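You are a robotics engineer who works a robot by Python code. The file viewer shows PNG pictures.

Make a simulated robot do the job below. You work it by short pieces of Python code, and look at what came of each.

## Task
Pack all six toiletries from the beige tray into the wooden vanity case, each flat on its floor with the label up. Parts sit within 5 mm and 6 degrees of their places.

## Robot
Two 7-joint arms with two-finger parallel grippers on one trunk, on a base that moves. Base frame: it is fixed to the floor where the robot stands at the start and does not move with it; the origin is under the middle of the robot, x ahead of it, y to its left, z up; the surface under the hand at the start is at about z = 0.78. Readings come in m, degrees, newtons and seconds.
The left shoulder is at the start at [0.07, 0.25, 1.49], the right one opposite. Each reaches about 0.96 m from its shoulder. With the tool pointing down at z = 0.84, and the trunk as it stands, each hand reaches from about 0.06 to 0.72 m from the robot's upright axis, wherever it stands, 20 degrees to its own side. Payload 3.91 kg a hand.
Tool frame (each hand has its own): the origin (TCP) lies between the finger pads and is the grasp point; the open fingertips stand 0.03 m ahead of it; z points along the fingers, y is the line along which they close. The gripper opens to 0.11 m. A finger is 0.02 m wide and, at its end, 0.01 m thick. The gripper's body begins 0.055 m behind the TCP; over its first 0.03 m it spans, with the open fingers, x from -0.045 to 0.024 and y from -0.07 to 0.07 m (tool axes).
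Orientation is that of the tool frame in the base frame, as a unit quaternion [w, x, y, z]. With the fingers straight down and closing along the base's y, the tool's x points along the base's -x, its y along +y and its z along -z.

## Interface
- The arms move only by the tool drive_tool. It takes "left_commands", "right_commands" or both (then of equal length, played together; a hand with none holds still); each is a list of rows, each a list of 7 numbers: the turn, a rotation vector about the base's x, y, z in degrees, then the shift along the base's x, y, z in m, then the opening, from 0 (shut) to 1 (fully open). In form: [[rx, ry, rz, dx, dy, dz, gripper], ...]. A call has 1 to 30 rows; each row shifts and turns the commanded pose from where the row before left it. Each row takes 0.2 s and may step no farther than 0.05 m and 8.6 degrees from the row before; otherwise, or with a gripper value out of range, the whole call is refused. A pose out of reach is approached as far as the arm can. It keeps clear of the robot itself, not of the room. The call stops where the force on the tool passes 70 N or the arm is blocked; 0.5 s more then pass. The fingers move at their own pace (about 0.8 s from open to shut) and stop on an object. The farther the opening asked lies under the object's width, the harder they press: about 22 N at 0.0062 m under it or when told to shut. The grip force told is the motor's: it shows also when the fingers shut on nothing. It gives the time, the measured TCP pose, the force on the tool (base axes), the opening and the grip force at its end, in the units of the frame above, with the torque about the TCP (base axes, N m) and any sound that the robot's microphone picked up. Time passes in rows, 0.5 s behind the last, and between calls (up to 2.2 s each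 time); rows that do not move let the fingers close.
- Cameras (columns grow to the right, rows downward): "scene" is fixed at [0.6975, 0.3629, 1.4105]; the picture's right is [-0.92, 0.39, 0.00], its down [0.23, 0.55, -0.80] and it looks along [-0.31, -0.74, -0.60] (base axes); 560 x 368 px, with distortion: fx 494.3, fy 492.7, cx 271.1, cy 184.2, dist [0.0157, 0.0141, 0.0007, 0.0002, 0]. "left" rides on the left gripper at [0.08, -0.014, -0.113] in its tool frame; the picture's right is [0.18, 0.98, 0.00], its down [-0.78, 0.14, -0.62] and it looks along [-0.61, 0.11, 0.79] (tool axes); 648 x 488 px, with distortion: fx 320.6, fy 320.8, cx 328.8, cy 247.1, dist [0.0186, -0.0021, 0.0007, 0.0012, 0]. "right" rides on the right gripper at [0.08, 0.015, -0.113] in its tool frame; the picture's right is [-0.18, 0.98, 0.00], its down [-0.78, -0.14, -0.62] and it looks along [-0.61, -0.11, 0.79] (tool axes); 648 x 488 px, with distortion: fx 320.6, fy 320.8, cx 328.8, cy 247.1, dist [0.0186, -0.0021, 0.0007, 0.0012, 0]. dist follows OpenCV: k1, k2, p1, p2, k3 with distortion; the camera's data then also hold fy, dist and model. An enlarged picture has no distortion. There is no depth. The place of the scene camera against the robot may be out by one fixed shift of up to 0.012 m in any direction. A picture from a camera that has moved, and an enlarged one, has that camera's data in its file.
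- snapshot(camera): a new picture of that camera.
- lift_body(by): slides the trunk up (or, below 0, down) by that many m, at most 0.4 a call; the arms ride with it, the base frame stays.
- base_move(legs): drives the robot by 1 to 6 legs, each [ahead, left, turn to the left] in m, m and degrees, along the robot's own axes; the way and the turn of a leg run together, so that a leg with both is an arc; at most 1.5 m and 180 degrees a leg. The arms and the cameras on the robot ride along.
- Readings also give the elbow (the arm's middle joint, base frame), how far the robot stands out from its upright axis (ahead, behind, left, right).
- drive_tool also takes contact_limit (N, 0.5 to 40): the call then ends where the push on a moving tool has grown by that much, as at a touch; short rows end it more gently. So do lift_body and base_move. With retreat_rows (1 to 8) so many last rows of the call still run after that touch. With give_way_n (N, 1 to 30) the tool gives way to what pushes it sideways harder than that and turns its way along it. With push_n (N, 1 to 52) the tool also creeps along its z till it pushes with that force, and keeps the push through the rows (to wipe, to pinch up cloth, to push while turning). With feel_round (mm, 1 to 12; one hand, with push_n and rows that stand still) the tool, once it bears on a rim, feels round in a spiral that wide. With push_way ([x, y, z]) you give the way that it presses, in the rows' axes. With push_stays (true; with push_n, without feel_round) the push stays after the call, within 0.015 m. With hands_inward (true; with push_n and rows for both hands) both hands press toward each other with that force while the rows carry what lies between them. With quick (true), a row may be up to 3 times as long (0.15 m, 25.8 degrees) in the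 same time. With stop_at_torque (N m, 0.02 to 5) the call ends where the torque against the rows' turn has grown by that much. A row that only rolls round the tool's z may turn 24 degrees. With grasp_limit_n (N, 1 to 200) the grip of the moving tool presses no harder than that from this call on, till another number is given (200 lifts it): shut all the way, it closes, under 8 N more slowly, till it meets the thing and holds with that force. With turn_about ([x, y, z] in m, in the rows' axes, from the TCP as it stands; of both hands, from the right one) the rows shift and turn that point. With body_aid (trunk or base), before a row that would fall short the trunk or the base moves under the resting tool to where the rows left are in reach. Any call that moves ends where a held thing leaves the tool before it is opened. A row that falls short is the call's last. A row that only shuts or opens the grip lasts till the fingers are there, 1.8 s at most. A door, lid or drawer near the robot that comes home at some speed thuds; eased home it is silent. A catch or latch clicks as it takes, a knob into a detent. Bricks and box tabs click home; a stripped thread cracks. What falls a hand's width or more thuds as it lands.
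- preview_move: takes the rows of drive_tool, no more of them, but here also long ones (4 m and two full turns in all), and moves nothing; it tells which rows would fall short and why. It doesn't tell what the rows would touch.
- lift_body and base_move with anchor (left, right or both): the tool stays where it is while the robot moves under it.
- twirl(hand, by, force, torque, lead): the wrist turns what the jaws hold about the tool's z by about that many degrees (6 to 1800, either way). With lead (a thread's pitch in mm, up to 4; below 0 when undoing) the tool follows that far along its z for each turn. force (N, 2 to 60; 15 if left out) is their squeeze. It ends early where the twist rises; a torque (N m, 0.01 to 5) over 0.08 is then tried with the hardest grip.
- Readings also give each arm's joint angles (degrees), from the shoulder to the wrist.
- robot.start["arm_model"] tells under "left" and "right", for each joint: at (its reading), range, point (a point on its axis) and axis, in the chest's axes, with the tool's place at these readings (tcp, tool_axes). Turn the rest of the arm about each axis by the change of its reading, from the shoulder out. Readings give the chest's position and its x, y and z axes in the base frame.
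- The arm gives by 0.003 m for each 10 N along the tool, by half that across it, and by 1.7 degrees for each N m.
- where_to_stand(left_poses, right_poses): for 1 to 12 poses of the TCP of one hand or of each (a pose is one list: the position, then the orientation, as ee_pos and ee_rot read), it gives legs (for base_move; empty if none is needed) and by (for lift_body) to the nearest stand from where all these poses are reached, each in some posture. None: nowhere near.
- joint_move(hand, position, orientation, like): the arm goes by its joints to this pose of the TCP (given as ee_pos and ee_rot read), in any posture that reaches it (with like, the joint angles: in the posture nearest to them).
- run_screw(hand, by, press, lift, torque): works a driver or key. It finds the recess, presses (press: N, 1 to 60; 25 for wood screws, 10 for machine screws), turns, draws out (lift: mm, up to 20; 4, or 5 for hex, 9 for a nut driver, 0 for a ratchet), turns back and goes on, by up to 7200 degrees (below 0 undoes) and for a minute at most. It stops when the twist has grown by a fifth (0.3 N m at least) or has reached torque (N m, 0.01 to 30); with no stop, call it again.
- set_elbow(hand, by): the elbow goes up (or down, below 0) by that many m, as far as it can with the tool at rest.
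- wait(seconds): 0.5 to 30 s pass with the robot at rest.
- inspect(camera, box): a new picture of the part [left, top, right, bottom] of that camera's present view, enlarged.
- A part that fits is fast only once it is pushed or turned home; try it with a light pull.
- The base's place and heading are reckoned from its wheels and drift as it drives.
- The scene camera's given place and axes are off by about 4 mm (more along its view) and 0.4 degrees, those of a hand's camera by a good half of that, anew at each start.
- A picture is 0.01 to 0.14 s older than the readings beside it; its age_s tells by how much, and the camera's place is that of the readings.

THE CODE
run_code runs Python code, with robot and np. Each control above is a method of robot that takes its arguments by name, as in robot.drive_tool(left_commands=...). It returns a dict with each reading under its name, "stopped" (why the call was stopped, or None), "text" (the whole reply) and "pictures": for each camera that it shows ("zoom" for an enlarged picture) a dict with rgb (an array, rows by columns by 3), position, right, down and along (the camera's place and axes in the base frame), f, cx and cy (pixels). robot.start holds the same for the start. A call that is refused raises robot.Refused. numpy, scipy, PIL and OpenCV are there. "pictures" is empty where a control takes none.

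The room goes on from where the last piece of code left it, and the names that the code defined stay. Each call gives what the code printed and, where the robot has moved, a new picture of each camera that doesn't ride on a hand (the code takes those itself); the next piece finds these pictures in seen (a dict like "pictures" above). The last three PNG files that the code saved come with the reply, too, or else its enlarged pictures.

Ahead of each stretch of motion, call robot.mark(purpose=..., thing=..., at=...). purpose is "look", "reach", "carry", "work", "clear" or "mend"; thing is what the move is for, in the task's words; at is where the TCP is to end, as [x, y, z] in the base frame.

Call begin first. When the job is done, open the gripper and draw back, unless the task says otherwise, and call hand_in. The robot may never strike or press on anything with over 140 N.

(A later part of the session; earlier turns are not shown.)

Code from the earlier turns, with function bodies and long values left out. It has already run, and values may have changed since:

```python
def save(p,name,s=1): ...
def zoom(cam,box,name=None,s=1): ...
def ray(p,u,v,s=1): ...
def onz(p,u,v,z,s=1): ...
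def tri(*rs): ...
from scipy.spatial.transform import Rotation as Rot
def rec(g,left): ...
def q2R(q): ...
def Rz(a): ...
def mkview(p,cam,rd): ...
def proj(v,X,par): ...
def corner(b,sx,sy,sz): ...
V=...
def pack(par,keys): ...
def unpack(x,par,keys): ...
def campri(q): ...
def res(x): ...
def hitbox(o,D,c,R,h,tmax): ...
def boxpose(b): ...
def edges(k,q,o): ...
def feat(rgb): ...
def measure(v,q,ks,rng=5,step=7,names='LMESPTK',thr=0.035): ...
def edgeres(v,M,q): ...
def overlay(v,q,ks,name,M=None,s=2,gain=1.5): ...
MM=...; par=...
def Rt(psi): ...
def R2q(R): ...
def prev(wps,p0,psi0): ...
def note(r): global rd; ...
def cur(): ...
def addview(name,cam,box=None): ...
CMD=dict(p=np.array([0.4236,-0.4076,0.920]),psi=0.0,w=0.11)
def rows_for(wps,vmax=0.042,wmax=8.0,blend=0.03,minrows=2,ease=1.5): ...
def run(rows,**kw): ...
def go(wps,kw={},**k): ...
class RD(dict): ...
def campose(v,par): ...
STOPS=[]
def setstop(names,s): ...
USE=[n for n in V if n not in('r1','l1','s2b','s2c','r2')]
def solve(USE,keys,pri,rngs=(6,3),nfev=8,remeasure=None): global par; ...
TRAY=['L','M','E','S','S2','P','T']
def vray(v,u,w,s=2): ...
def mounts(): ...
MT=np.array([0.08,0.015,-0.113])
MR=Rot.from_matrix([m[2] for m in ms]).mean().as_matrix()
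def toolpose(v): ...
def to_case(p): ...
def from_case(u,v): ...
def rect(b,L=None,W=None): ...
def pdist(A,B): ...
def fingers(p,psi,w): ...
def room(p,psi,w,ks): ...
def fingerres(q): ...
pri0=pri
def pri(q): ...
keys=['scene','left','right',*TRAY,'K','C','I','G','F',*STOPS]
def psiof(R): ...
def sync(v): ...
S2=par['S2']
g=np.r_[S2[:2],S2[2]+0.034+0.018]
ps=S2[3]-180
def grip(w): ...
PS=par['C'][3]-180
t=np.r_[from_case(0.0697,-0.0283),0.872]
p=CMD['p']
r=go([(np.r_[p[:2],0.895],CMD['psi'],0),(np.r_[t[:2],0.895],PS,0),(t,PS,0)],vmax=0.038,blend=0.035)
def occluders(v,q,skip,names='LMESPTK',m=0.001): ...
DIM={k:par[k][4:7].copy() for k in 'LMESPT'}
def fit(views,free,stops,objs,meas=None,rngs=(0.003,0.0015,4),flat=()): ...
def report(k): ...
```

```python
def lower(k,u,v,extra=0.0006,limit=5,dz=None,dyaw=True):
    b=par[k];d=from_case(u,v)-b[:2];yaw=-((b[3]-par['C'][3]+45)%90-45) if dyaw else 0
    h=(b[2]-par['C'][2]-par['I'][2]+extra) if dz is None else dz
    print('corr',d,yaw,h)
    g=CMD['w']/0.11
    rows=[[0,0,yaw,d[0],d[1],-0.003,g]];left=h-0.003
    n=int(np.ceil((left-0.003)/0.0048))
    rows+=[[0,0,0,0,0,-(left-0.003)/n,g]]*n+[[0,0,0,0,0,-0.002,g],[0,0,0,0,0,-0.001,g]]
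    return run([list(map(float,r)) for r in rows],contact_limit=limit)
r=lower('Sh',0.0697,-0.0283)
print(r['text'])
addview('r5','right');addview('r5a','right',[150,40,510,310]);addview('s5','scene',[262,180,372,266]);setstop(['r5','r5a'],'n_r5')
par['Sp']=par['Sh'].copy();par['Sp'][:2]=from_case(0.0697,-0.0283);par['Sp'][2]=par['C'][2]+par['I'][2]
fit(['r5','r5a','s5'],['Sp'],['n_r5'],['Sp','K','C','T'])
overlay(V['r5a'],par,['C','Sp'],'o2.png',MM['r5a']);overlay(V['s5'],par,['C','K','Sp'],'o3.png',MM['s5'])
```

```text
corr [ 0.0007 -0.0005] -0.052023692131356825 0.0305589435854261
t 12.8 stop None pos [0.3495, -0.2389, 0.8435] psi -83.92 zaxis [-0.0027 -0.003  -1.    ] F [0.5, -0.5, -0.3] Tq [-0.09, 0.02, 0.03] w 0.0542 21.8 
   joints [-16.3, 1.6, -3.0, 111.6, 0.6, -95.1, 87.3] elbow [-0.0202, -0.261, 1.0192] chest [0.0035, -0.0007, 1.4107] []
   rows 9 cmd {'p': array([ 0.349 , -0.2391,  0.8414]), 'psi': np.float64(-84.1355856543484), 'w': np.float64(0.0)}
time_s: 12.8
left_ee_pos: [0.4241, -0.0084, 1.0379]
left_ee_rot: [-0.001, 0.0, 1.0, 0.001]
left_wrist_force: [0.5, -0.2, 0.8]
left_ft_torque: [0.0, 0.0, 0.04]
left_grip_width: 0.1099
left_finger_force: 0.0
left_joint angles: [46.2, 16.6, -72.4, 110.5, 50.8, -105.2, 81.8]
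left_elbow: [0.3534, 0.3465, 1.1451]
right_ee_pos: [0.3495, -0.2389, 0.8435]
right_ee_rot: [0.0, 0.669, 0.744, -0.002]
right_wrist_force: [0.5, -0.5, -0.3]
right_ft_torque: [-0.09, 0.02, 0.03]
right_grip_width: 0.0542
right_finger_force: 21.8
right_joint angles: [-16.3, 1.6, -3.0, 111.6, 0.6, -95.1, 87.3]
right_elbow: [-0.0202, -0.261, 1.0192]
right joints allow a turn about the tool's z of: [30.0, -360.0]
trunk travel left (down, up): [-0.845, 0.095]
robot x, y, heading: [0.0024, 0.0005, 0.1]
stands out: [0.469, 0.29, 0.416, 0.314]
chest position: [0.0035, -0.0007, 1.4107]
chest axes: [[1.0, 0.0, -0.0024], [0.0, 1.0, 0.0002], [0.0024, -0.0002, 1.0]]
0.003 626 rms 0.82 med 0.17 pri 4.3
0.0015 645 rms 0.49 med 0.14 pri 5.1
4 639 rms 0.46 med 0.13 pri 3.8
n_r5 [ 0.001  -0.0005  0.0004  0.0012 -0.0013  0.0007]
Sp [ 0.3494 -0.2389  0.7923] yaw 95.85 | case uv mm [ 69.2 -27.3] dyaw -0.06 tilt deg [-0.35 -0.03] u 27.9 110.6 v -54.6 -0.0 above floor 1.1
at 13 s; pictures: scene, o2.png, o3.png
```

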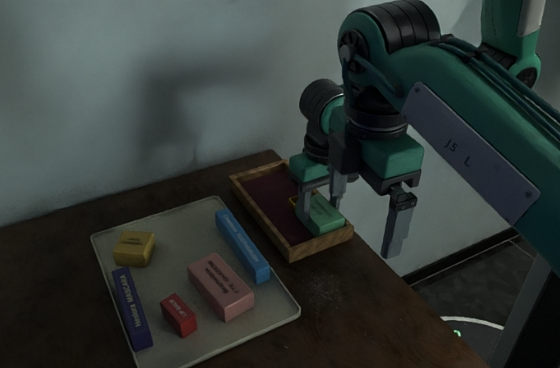

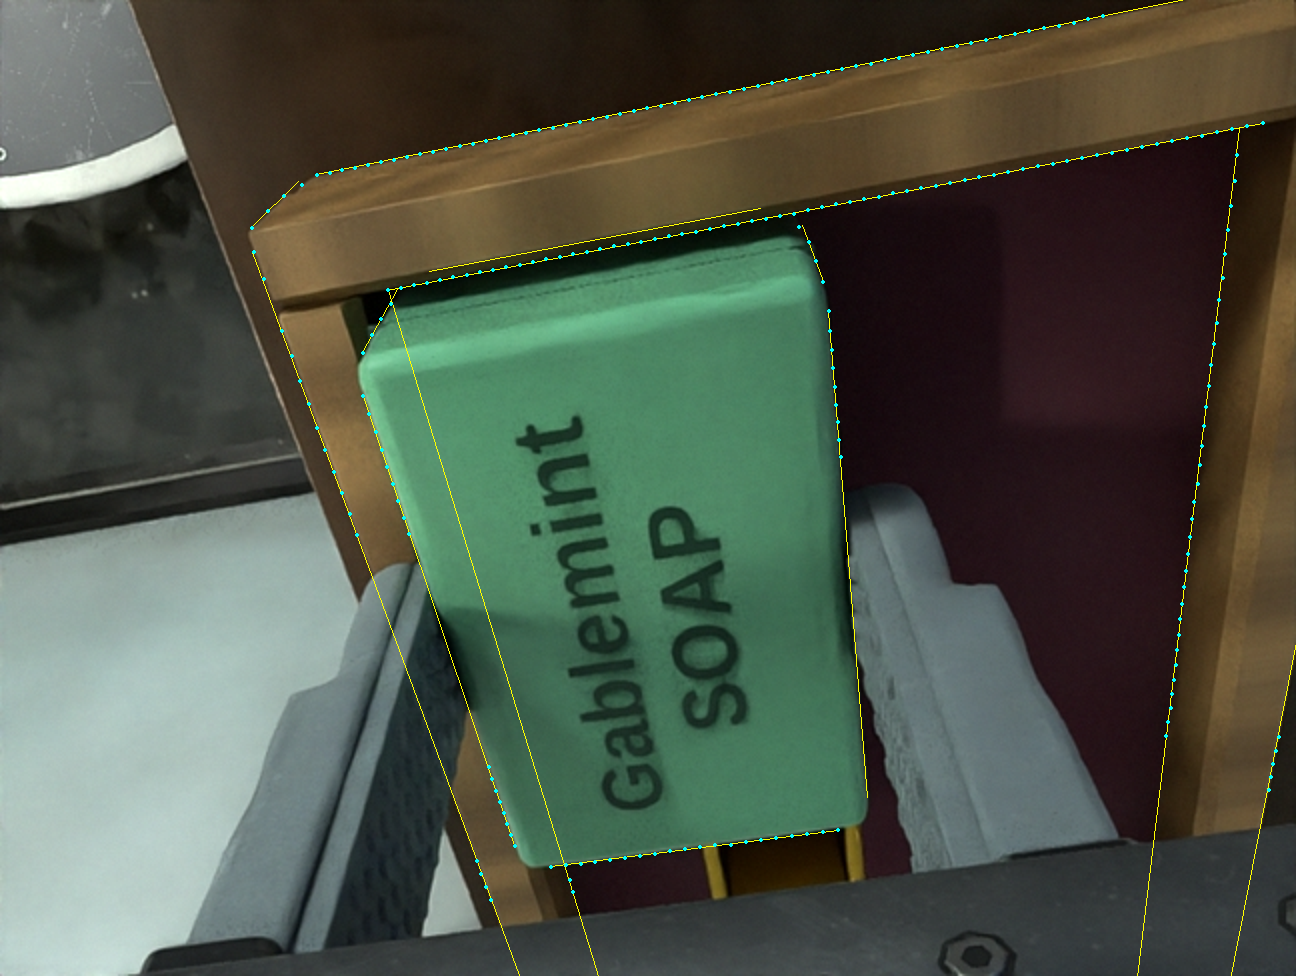

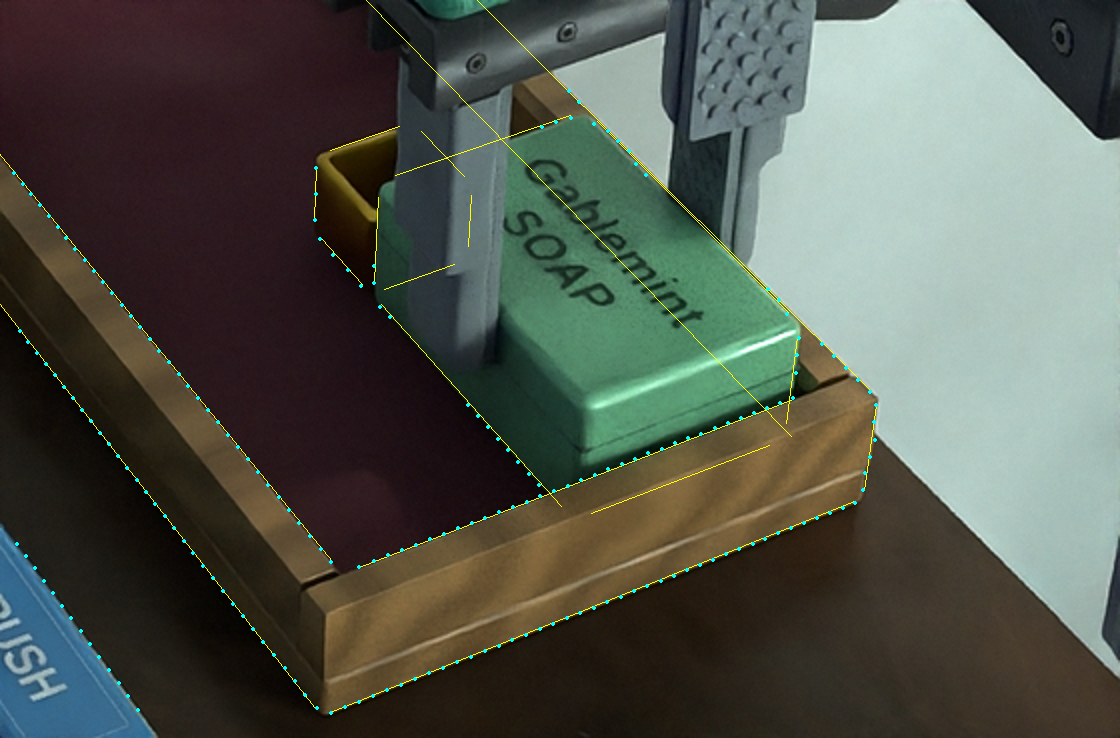

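```python
d=from_case(0.0697,-0.0286)-par['Sp'][:2]
r=run([[0,0,0,float(d[0]),float(d[1]),-0.0006,0],[0,0,0,0,0,-0.0009,0]],contact_limit=4)
robot.mark(purpose='clear',thing='soap',at=[CMD['p'][0],CMD['p'][1],0.885])
r=grip(0.064)
Pb=par['P'];g=np.r_[Pb[:2],0.835];ps=Pb[3]-90
robot.mark(purpose='reach',thing='face powder',at=g.tolist())
p=CMD['p'].copy()
r=go([(np.r_[p[:2],0.89],CMD['psi'],0.064),(np.r_[g[:2],0.89],ps,0.068),(np.r_[g[:2],0.866],ps,0.068)],blend=0.03)
addview('r6','right');addview('r6a','right',[150,70,510,340]);addview('s6','scene',[95,200,225,285]);addview('s6c','scene',[262,180,372,266]);setstop(['r6','r6a'],'n_r6')
overlay(V['r6'],par,['P','M','T'],'o1.png');overlay(V['s6'],par,['P','M','T','E'],'o2.png')
par['Sp'][2]=par['C'][2]+par['I'][2];par['Sp'][7:]=0
fit(['s6c'],['Sp'],[],['Sp','K','C'],flat=['Sp'],rngs=(0.002,3))
overlay(V['s6c'],par,['C','K','Sp'],'o3.png',MM['s6c'])
```

```text
t 13.8 stop stopped in row 2 (right hand): the force on the tool changed by as much as was asked; the commanded pose now lies on the row's line, as far along as the tool got pos [0.3484, -0.2386, 0.8432] psi -84.00 zaxis [-0.0001  0.0028 -1.    ] F [0.5, -0.4, 0.0] Tq [-0.02, -0.01, -0.02] w 0.0542 22.5 
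   joints [-16.4, 1.6, -2.9, 111.8, 0.7, -95.2, 87.3] elbow [-0.0237, -0.2633, 1.0191] chest [0.0035, -0.0007, 1.4106] []
   rows 2 cmd {'p': array([ 0.3477, -0.2387,  0.8399]), 'psi': np.float64(-84.1355856543484), 'w': np.float64(0.0)}
time_s: 13.8
left_ee_pos: [0.4241, -0.0084, 1.0378]
left_ee_rot: [-0.001, 0.0, 1.0, 0.001]
left_wrist_force: [-0.3, 1.0, 0.6]
left_ft_torque: [0.05, -0.03, 0.01]
left_grip_width: 0.1099
left_finger_force: 0.0
left_joint angles: [46.2, 16.6, -72.4, 110.5, 50.8, -105.2, 81.8]
left_elbow: [0.3534, 0.3465, 1.1451]
right_ee_pos: [0.3484, -0.2386, 0.8432]
right_ee_rot: [-0.001, 0.669, 0.743, 0.001]
right_wrist_force: [0.5, -0.4, 0.0]
right_ft_torque: [-0.02, -0.01, -0.02]
right_grip_width: 0.0542
right_finger_force: 22.5
right_joint angles: [-16.4, 1.6, -2.9, 111.8, 0.7, -95.2, 87.3]
right_elbow: [-0.0237, -0.2633, 1.0191]
right joints allow a turn about the tool's z of: [30.0, -360.0]
trunk travel left (down, up): [-0.845, 0.095]
robot x, y, heading: [0.0024, 0.0005, 0.1]
stands out: [0.469, 0.29, 0.416, 0.314]
chest position: [0.0035, -0.0007, 1.4106]
chest axes: [[1.0, 0.0, -0.0024], [0.0, 1.0, 0.0002], [0.0024, -0.0002, 1.0]]
stopped in row 2 (right hand): the force on the tool changed by as much as was asked; the commanded pose now lies on the row's line, as far along as the tool got
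t 14.3 stop None pos [0.3483, -0.2383, 0.8435] psi -84.00 zaxis [-0.0015  0.0013 -1.    ] F [0.3, 0.2, -0.6] Tq [0.02, 0.01, 0.04] w 0.0639 0.0 
   joints [-16.4, 1.6, -2.9, 111.8, 0.7, -95.3, 87.3] elbow [-0.0237, -0.2633, 1.0191] chest [0.0034, -0.0007, 1.4107] []
t 17.0 stop None pos [0.6737, -0.2941, 0.869] psi -28.60 zaxis [-0.0024 -0.0014 -1.    ] F [0.2, 0.0, 0.3] Tq [-0.01, -0.01, -0.02] w 0.0674 0.0 
   joints [33.6, 11.6, -15.1, 57.1, 17.6, -88.2, 34.7] elbow [0.3053, -0.3247, 1.0939] chest [0.0044, -0.0001, 1.4088] []
   rows 11 cmd {'p': array([ 0.6747, -0.2925,  0.866 ]), 'psi': np.float64(-28.53420252105706), 'w': np.float64(0.068)}
0.002 250 rms 1.01 med 0.17 pri 0.2
3 249 rms 0.40 med 0.16 pri 0.1
Sp [ 0.3481 -0.2395  0.7912] yaw 96.07 | case uv mm [ 68.8 -28.7] dyaw 0.15 tilt deg [-0.  0.] u 27.5 110.2 v -56.1 -1.3 above floor 0.0
at 17 s; pictures: scene, o1.png, o2.png, o3.png
```

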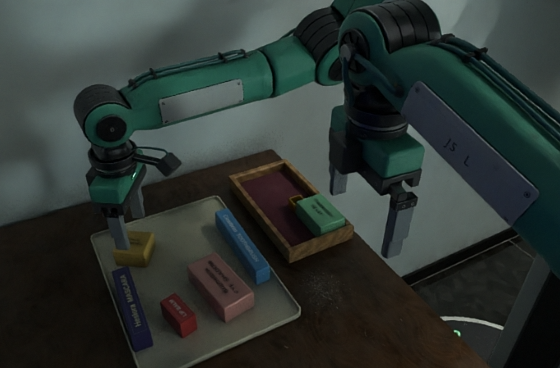

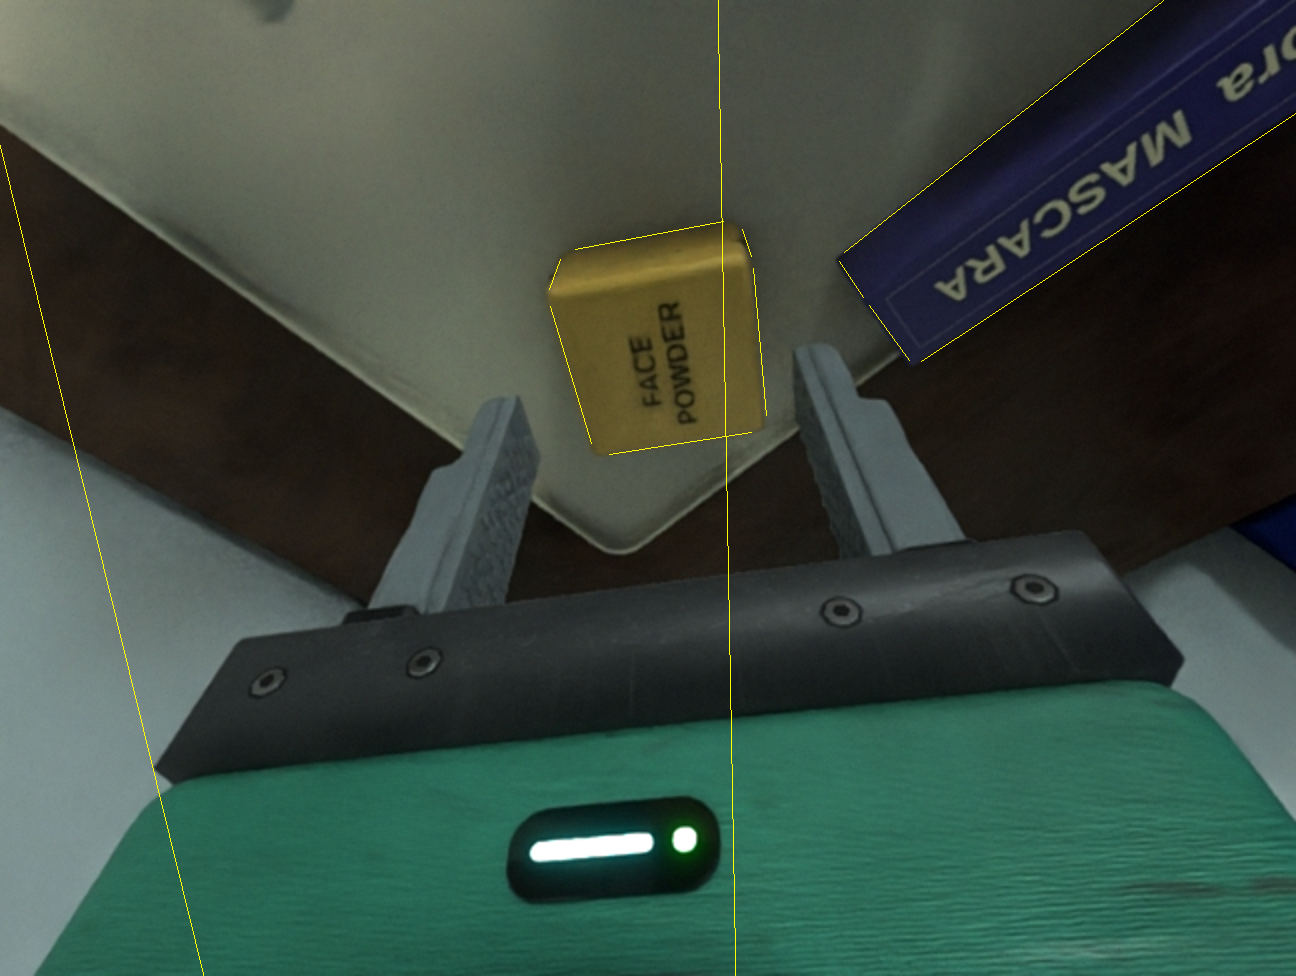

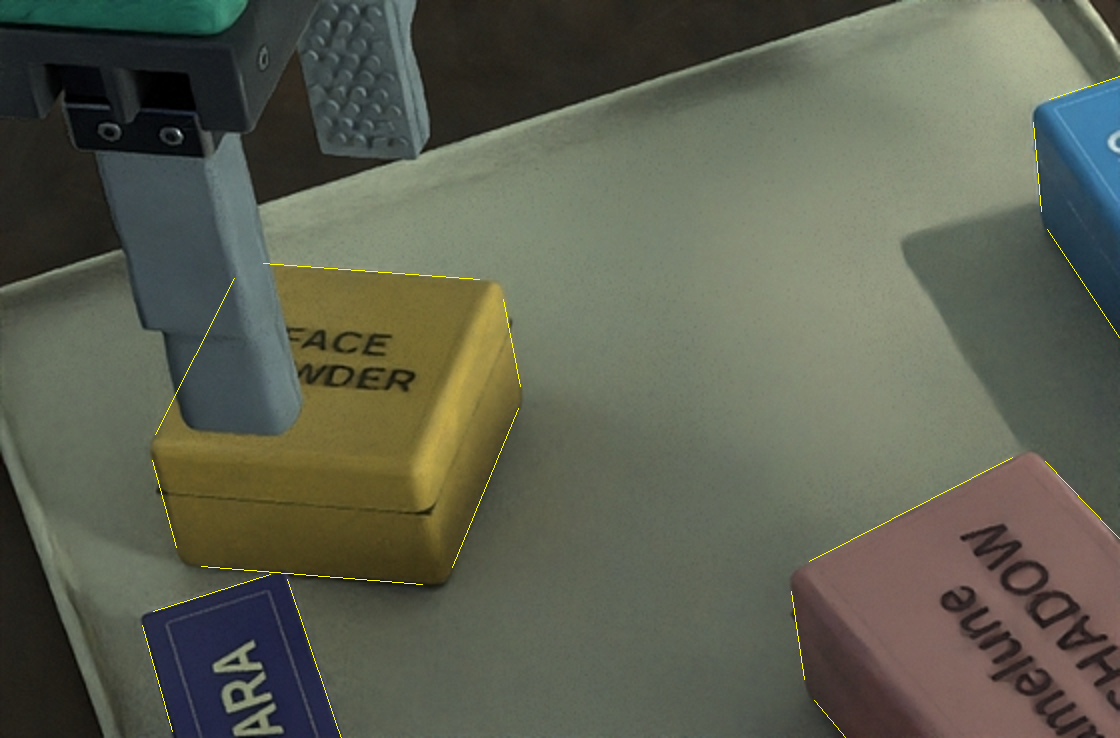

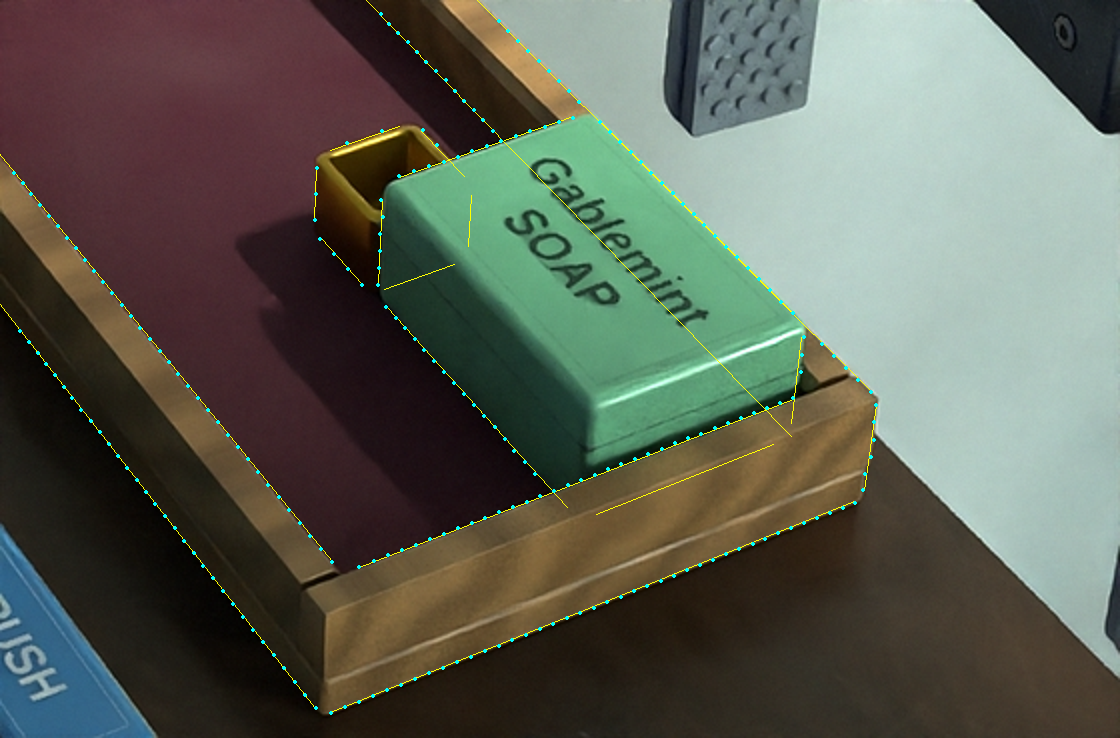

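```python
def localize(views,stop,objs,free=()):
    fit(views,list(free),[stop],objs,rngs=(0.002,4),flat=free)
    v=V[views[0]];p,R=toolpose(v);print('est',p,'read',rd['right_ee_pos'],'cmd',CMD['p'],'psi',psiof(R),CMD['psi'])
    CMD['p']=p;CMD['psi']=0.5*(psiof(R)+CMD['psi'])
localize(['r6a','r6'],'n_r6',['P','M'])
room(g,ps,0.068,['P','M'])
r=go([(g,ps,0.068)],vmax=0.02)
r=grip(0.0)
assert 0.050<r['right_grip_width']<0.057
t=np.r_[from_case(0.0838,0.0280),0.885]
robot.mark(purpose='carry',thing='face powder',at=[t[0],t[1],0.843])
p=CMD['p'];pp=par['C'][3]-90
r=go([(np.r_[p[:2],0.897],CMD['psi'],0),(np.r_[t[:2],0.897],pp,0),(t,pp,0)],vmax=0.04,blend=0.035)
def views(i,sbox=[262,180,372,266]):
    addview(f'r{i}','right');addview(f'r{i}a','right',[150,40,510,310]);addview(f's{i}','scene',sbox);setstop([f'r{i}',f'r{i}a'],f'n_r{i}');return [f'r{i}',f'r{i}a',f's{i}']
vs=views(7,[250,175,360,266])
par['Ph']=np.r_[CMD['p'][:2],CMD['p'][2]-0.052,CMD['psi']+90,DIM['P']]
fit(vs,['Ph'],['n_r7'],['Ph','Sp','K','C','T'])
overlay(V['r7'],par,['C','Ph','Sp','T'],'o2.png',MM['r7']);overlay(V['s7'],par,['C','K','Ph','Sp'],'o3.png',MM['s7'])
```

```text
0.002 264 rms 0.29 med 0.14 pri 2.0
4 264 rms 0.30 med 0.14 pri 2.0
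n_r6 [ 0.0001  0.0008  0.0005 -0.0006  0.0004  0.0013]
est [ 0.6738 -0.2928  0.8699] read [0.6737, -0.2941, 0.869] cmd [ 0.6747 -0.2925  0.866 ] psi -28.52393171666911 -28.53420252105706
{'P': [np.float64(6.7), np.float64(6.7)], 'M': [np.float64(89.0), np.float64(10.0)]}
t 18.2 stop None pos [0.6755, -0.2914, 0.8321] psi -28.71 zaxis [-0.0024 -0.0014 -1.    ] F [0.1, -0.4, -1.0] Tq [-0.02, -0.01, 0.01] w 0.0674 0.0 
   joints [34.4, 10.3, -15.4, 50.2, 17.0, -82.3, 33.7] elbow [0.308, -0.3169, 1.0965] chest [0.0048, -0.0001, 1.4088] []
   rows 4 cmd {'p': array([ 0.6747, -0.2925,  0.835 ]), 'psi': np.float64(-28.53420252105706), 'w': np.float64(0.068)}
t 19.2 stop None pos [0.6754, -0.2918, 0.8319] psi -28.24 zaxis [-0.0049 -0.0029 -1.    ] F [-0.3, -0.3, 0.2] Tq [0.01, -0.01, -0.02] w 0.054 22.4 
   joints [34.4, 10.4, -15.4, 50.1, 17.1, -82.4, 33.2] elbow [0.308, -0.3169, 1.0965] chest [0.0049, -0.0001, 1.4088] []
t 21.9 stop None pos [0.4048, -0.2196, 0.8836] psi 6.07 zaxis [-0.0002  0.004  -1.    ] F [-0.4, -0.1, 0.0] Tq [-0.04, 0.02, 0.03] w 0.054 22.0 
   joints [-1.3, 23.2, -24.8, 110.8, 20.6, -98.5, 24.4] elbow [0.0779, -0.3966, 1.041] chest [0.0036, -0.001, 1.4091] []
   rows 11 cmd {'p': array([ 0.4029, -0.2187,  0.885 ]), 'psi': np.float64(5.916438037782953), 'w': np.float64(0.0)}
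0.003 696 rms 0.53 med 0.22 pri 7.3
0.0015 757 rms 0.61 med 0.28 pri 8.0
4 751 rms 0.61 med 0.25 pri 6.1
n_r7 [-0.001  -0.001   0.0001 -0.0011 -0.0004 -0.0004]
Ph [ 0.4032 -0.2206  0.8344] yaw 95.70 | case uv mm [81.9 28.1] dyaw -0.22 tilt deg [ 0.23 -0.01] u 54.5 109.3 v 0.7 55.5 above floor 43.2
at 22 s; pictures: scene, o2.png, o3.png
```

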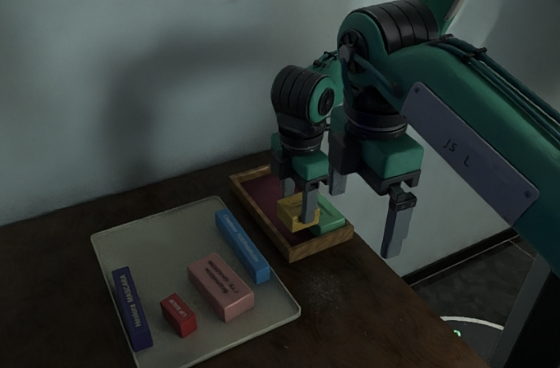

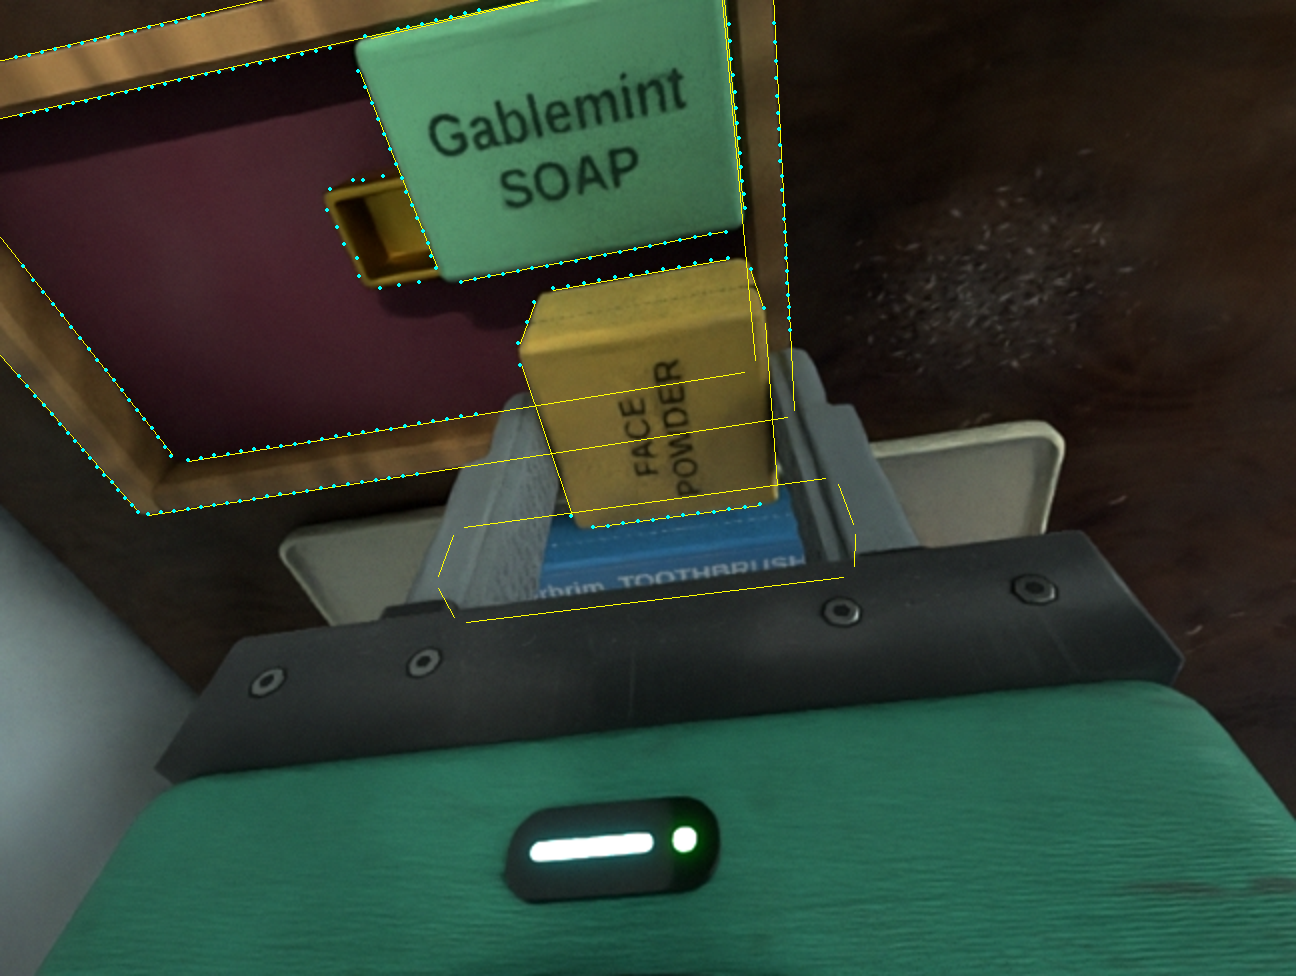

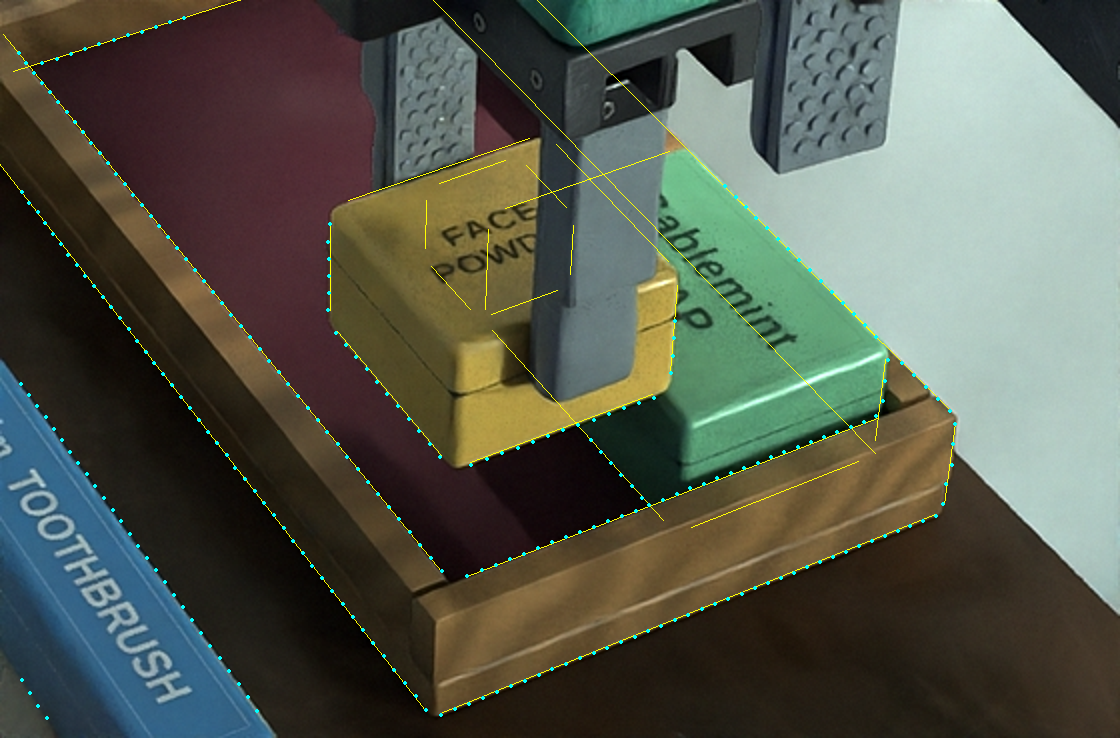

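```python
r=lower('Ph',0.0836,0.0280,extra=0.0008)
vs=views(8,[250,175,360,266])
par['Pp']=par['Ph'].copy();par['Pp'][:2]=from_case(0.0836,0.028);par['Pp'][2]=par['C'][2]+par['I'][2]
fit(vs,['Pp'],['n_r8'],['Pp','Sp','K','C','T'])
overlay(V['r8a'],par,['C','Pp','Sp'],'o2.png',MM['r8a']);overlay(V['s8'],par,['C','K','Pp','Sp'],'o3.png',MM['s8'])
```

```text
corr [-0.0003  0.0017] 0.21574130964340554 0.04399274521626064
t 24.3 stop None pos [0.4031, -0.2159, 0.8413] psi 5.96 zaxis [-0.0001  0.002  -1.    ] F [0.7, 0.5, 2.0] Tq [-0.07, 0.04, 0.0] w 0.054 22.3 
   joints [-2.2, 22.3, -26.1, 104.9, 18.9, -92.3, 23.4] elbow [0.07, -0.3931, 1.0384] chest [0.0032, -0.0008, 1.4092] []
   rows 11 cmd {'p': array([ 0.4027, -0.2171,  0.841 ]), 'psi': np.float64(6.132179347426359), 'w': np.float64(0.0)}
0.003 514 rms 0.68 med 0.24 pri 7.4
0.0015 601 rms 0.57 med 0.29 pri 16.7
4 615 rms 0.71 med 0.27 pri 13.1
n_r8 [ 0.0001 -0.0022  0.0006  0.0034 -0.0005 -0.0006]
Pp [ 0.4019 -0.2189  0.7919] yaw 95.53 | case uv mm [83.8 26.9] dyaw -0.39 tilt deg [0.77 0.34] u 56.3 111.2 v -0.5 54.4 above floor 0.7
at 24 s; pictures: scene, o2.png, o3.png
```

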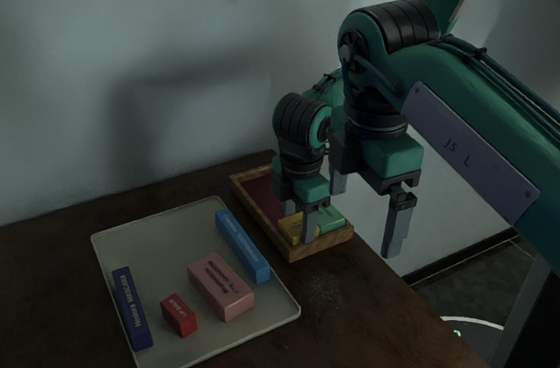

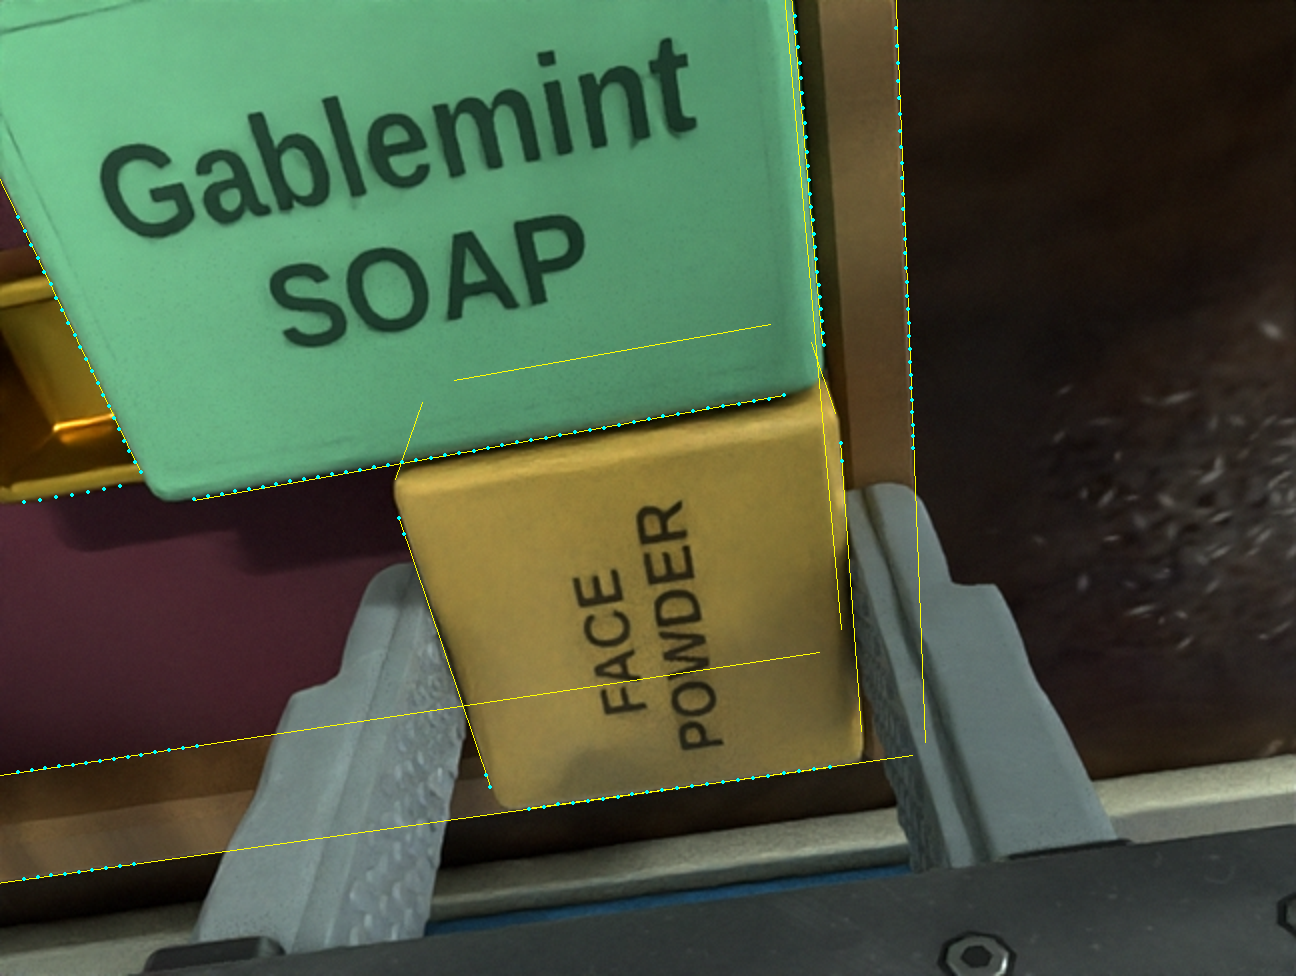

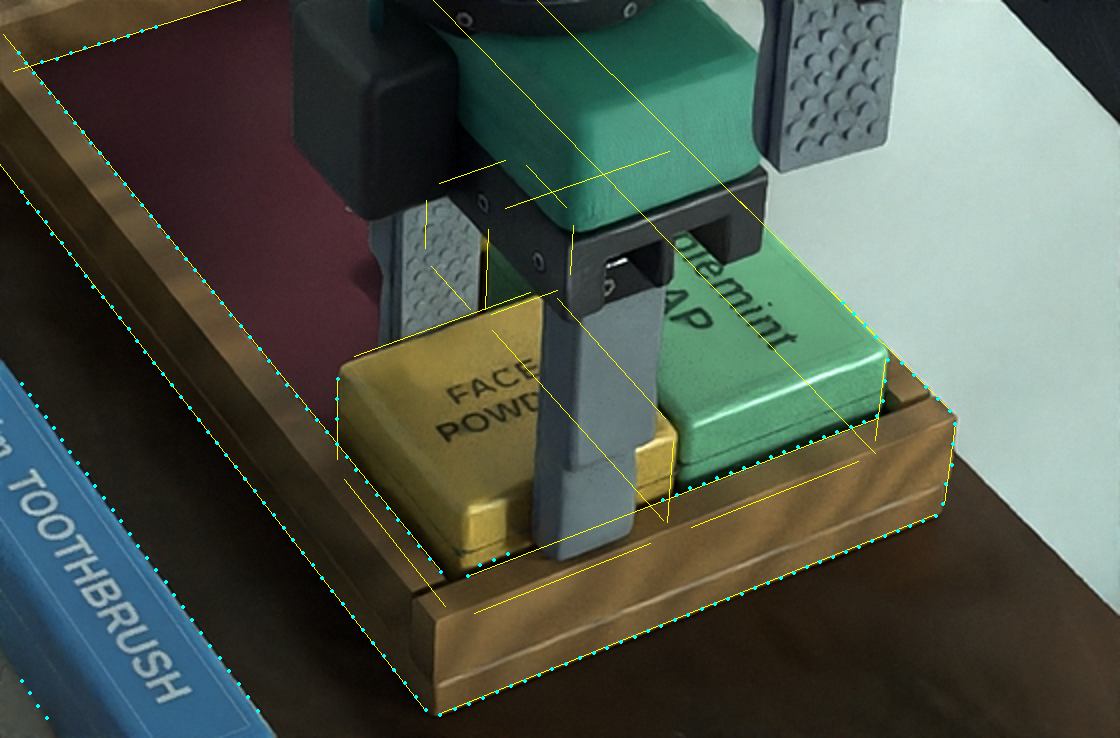

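```python
robot.mark(purpose='clear',thing='face powder',at=[CMD['p'][0],CMD['p'][1],0.885])
r=grip(0.063)
Lb=par['L'];ax=Rz(Lb[3])[:2,0];g=np.r_[Lb[:2]-0.013*ax,0.817+0.03-0.0085];ps=Lb[3]-180
room(g,ps,0.039,['L','M','E'])
robot.mark(purpose='reach',thing='lip balm',at=g.tolist())
p=CMD['p'].copy()
r=go([(np.r_[p[:2],0.868],CMD['psi'],0.063),(np.r_[p[:2]+0.1*(g[:2]-p[:2]),0.888],CMD['psi']-6,0.063),(np.r_[g[:2],0.885],ps,0.039),(np.r_[g[:2],0.864],ps,0.039)],blend=0.03)
vs=views(9,[125,260,265,365]);addview('s9c','scene',[262,180,372,266])
localize(vs[:2],'n_r9',['L','M','E'])
par['Pp'][2]=par['C'][2]+par['I'][2];par['Pp'][7:]=0
fit(['s9c'],['Sp','Pp'],[],['Sp','Pp','K','C'],flat=['Sp','Pp'],rngs=(0.002,3))
overlay(V['r9'],par,['L','M','E','P'],'o1.png');overlay(V['s9'],par,['L','M','E','T'],'o2.png');overlay(V['s9c'],par,['C','K','Sp','Pp'],'o3.png',MM['s9c'])
```

```text
t 24.9 stop None pos [0.404, -0.2184, 0.8405] psi 6.07 zaxis [-0.0022  0.0039 -1.    ] F [-0.2, 0.2, -0.6] Tq [-0.01, 0.0, 0.01] w 0.0627 0.0 
   joints [-2.0, 22.3, -26.1, 104.6, 19.0, -92.3, 23.3] elbow [0.0739, -0.3927, 1.0362] chest [0.0034, -0.0009, 1.4091] []
{'L': [np.float64(6.4), np.float64(6.4)], 'M': [np.float64(58.4), np.float64(10.4)], 'E': [np.float64(22.0), np.float64(71.9)]}
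t 27.9 stop None pos [0.6446, -0.1386, 0.8639] psi -70.62 zaxis [-0.0007 -0.0044 -1.    ] F [0.0, 0.6, 0.2] Tq [0.0, 0.03, 0.03] w 0.0382 0.1 
   joints [28.5, -5.9, -8.8, 62.0, -1.1, -90.8, 81.2] elbow [0.2774, -0.2069, 1.0716] chest [0.0049, -0.0003, 1.41] []
   rows 13 cmd {'p': array([ 0.6442, -0.139 ,  0.864 ]), 'psi': np.float64(-70.73103991398874), 'w': np.float64(0.039)}
0.002 320 rms 0.24 med 0.10 pri 2.2
4 323 rms 0.25 med 0.11 pri 2.4
n_r9 [ 0.0008 -0.0006  0.0006  0.0006 -0.0005  0.0006]
est [ 0.6443 -0.1392  0.8642] read [0.6446, -0.1386, 0.8639] cmd [ 0.6442 -0.139   0.864 ] psi -70.74329556447752 -70.73103991398874
0.002 273 rms 1.10 med 0.20 pri 0.4
3 264 rms 0.50 med 0.14 pri 0.1
Sp [ 0.348  -0.2395  0.7912] yaw 96.08 | case uv mm [ 68.8 -28.7] dyaw 0.16 tilt deg [-0.  0.] u 27.4 110.2 v -56.1 -1.4 above floor 0.0
Pp [ 0.4015 -0.2189  0.7912] yaw 96.06 | case uv mm [83.8 26.6] dyaw 0.14 tilt deg [-0.  0.] u 56.5 111.2 v -0.8 53.9 above floor 0.0
at 28 s; pictures: scene, o1.png, o2.png, o3.png
```

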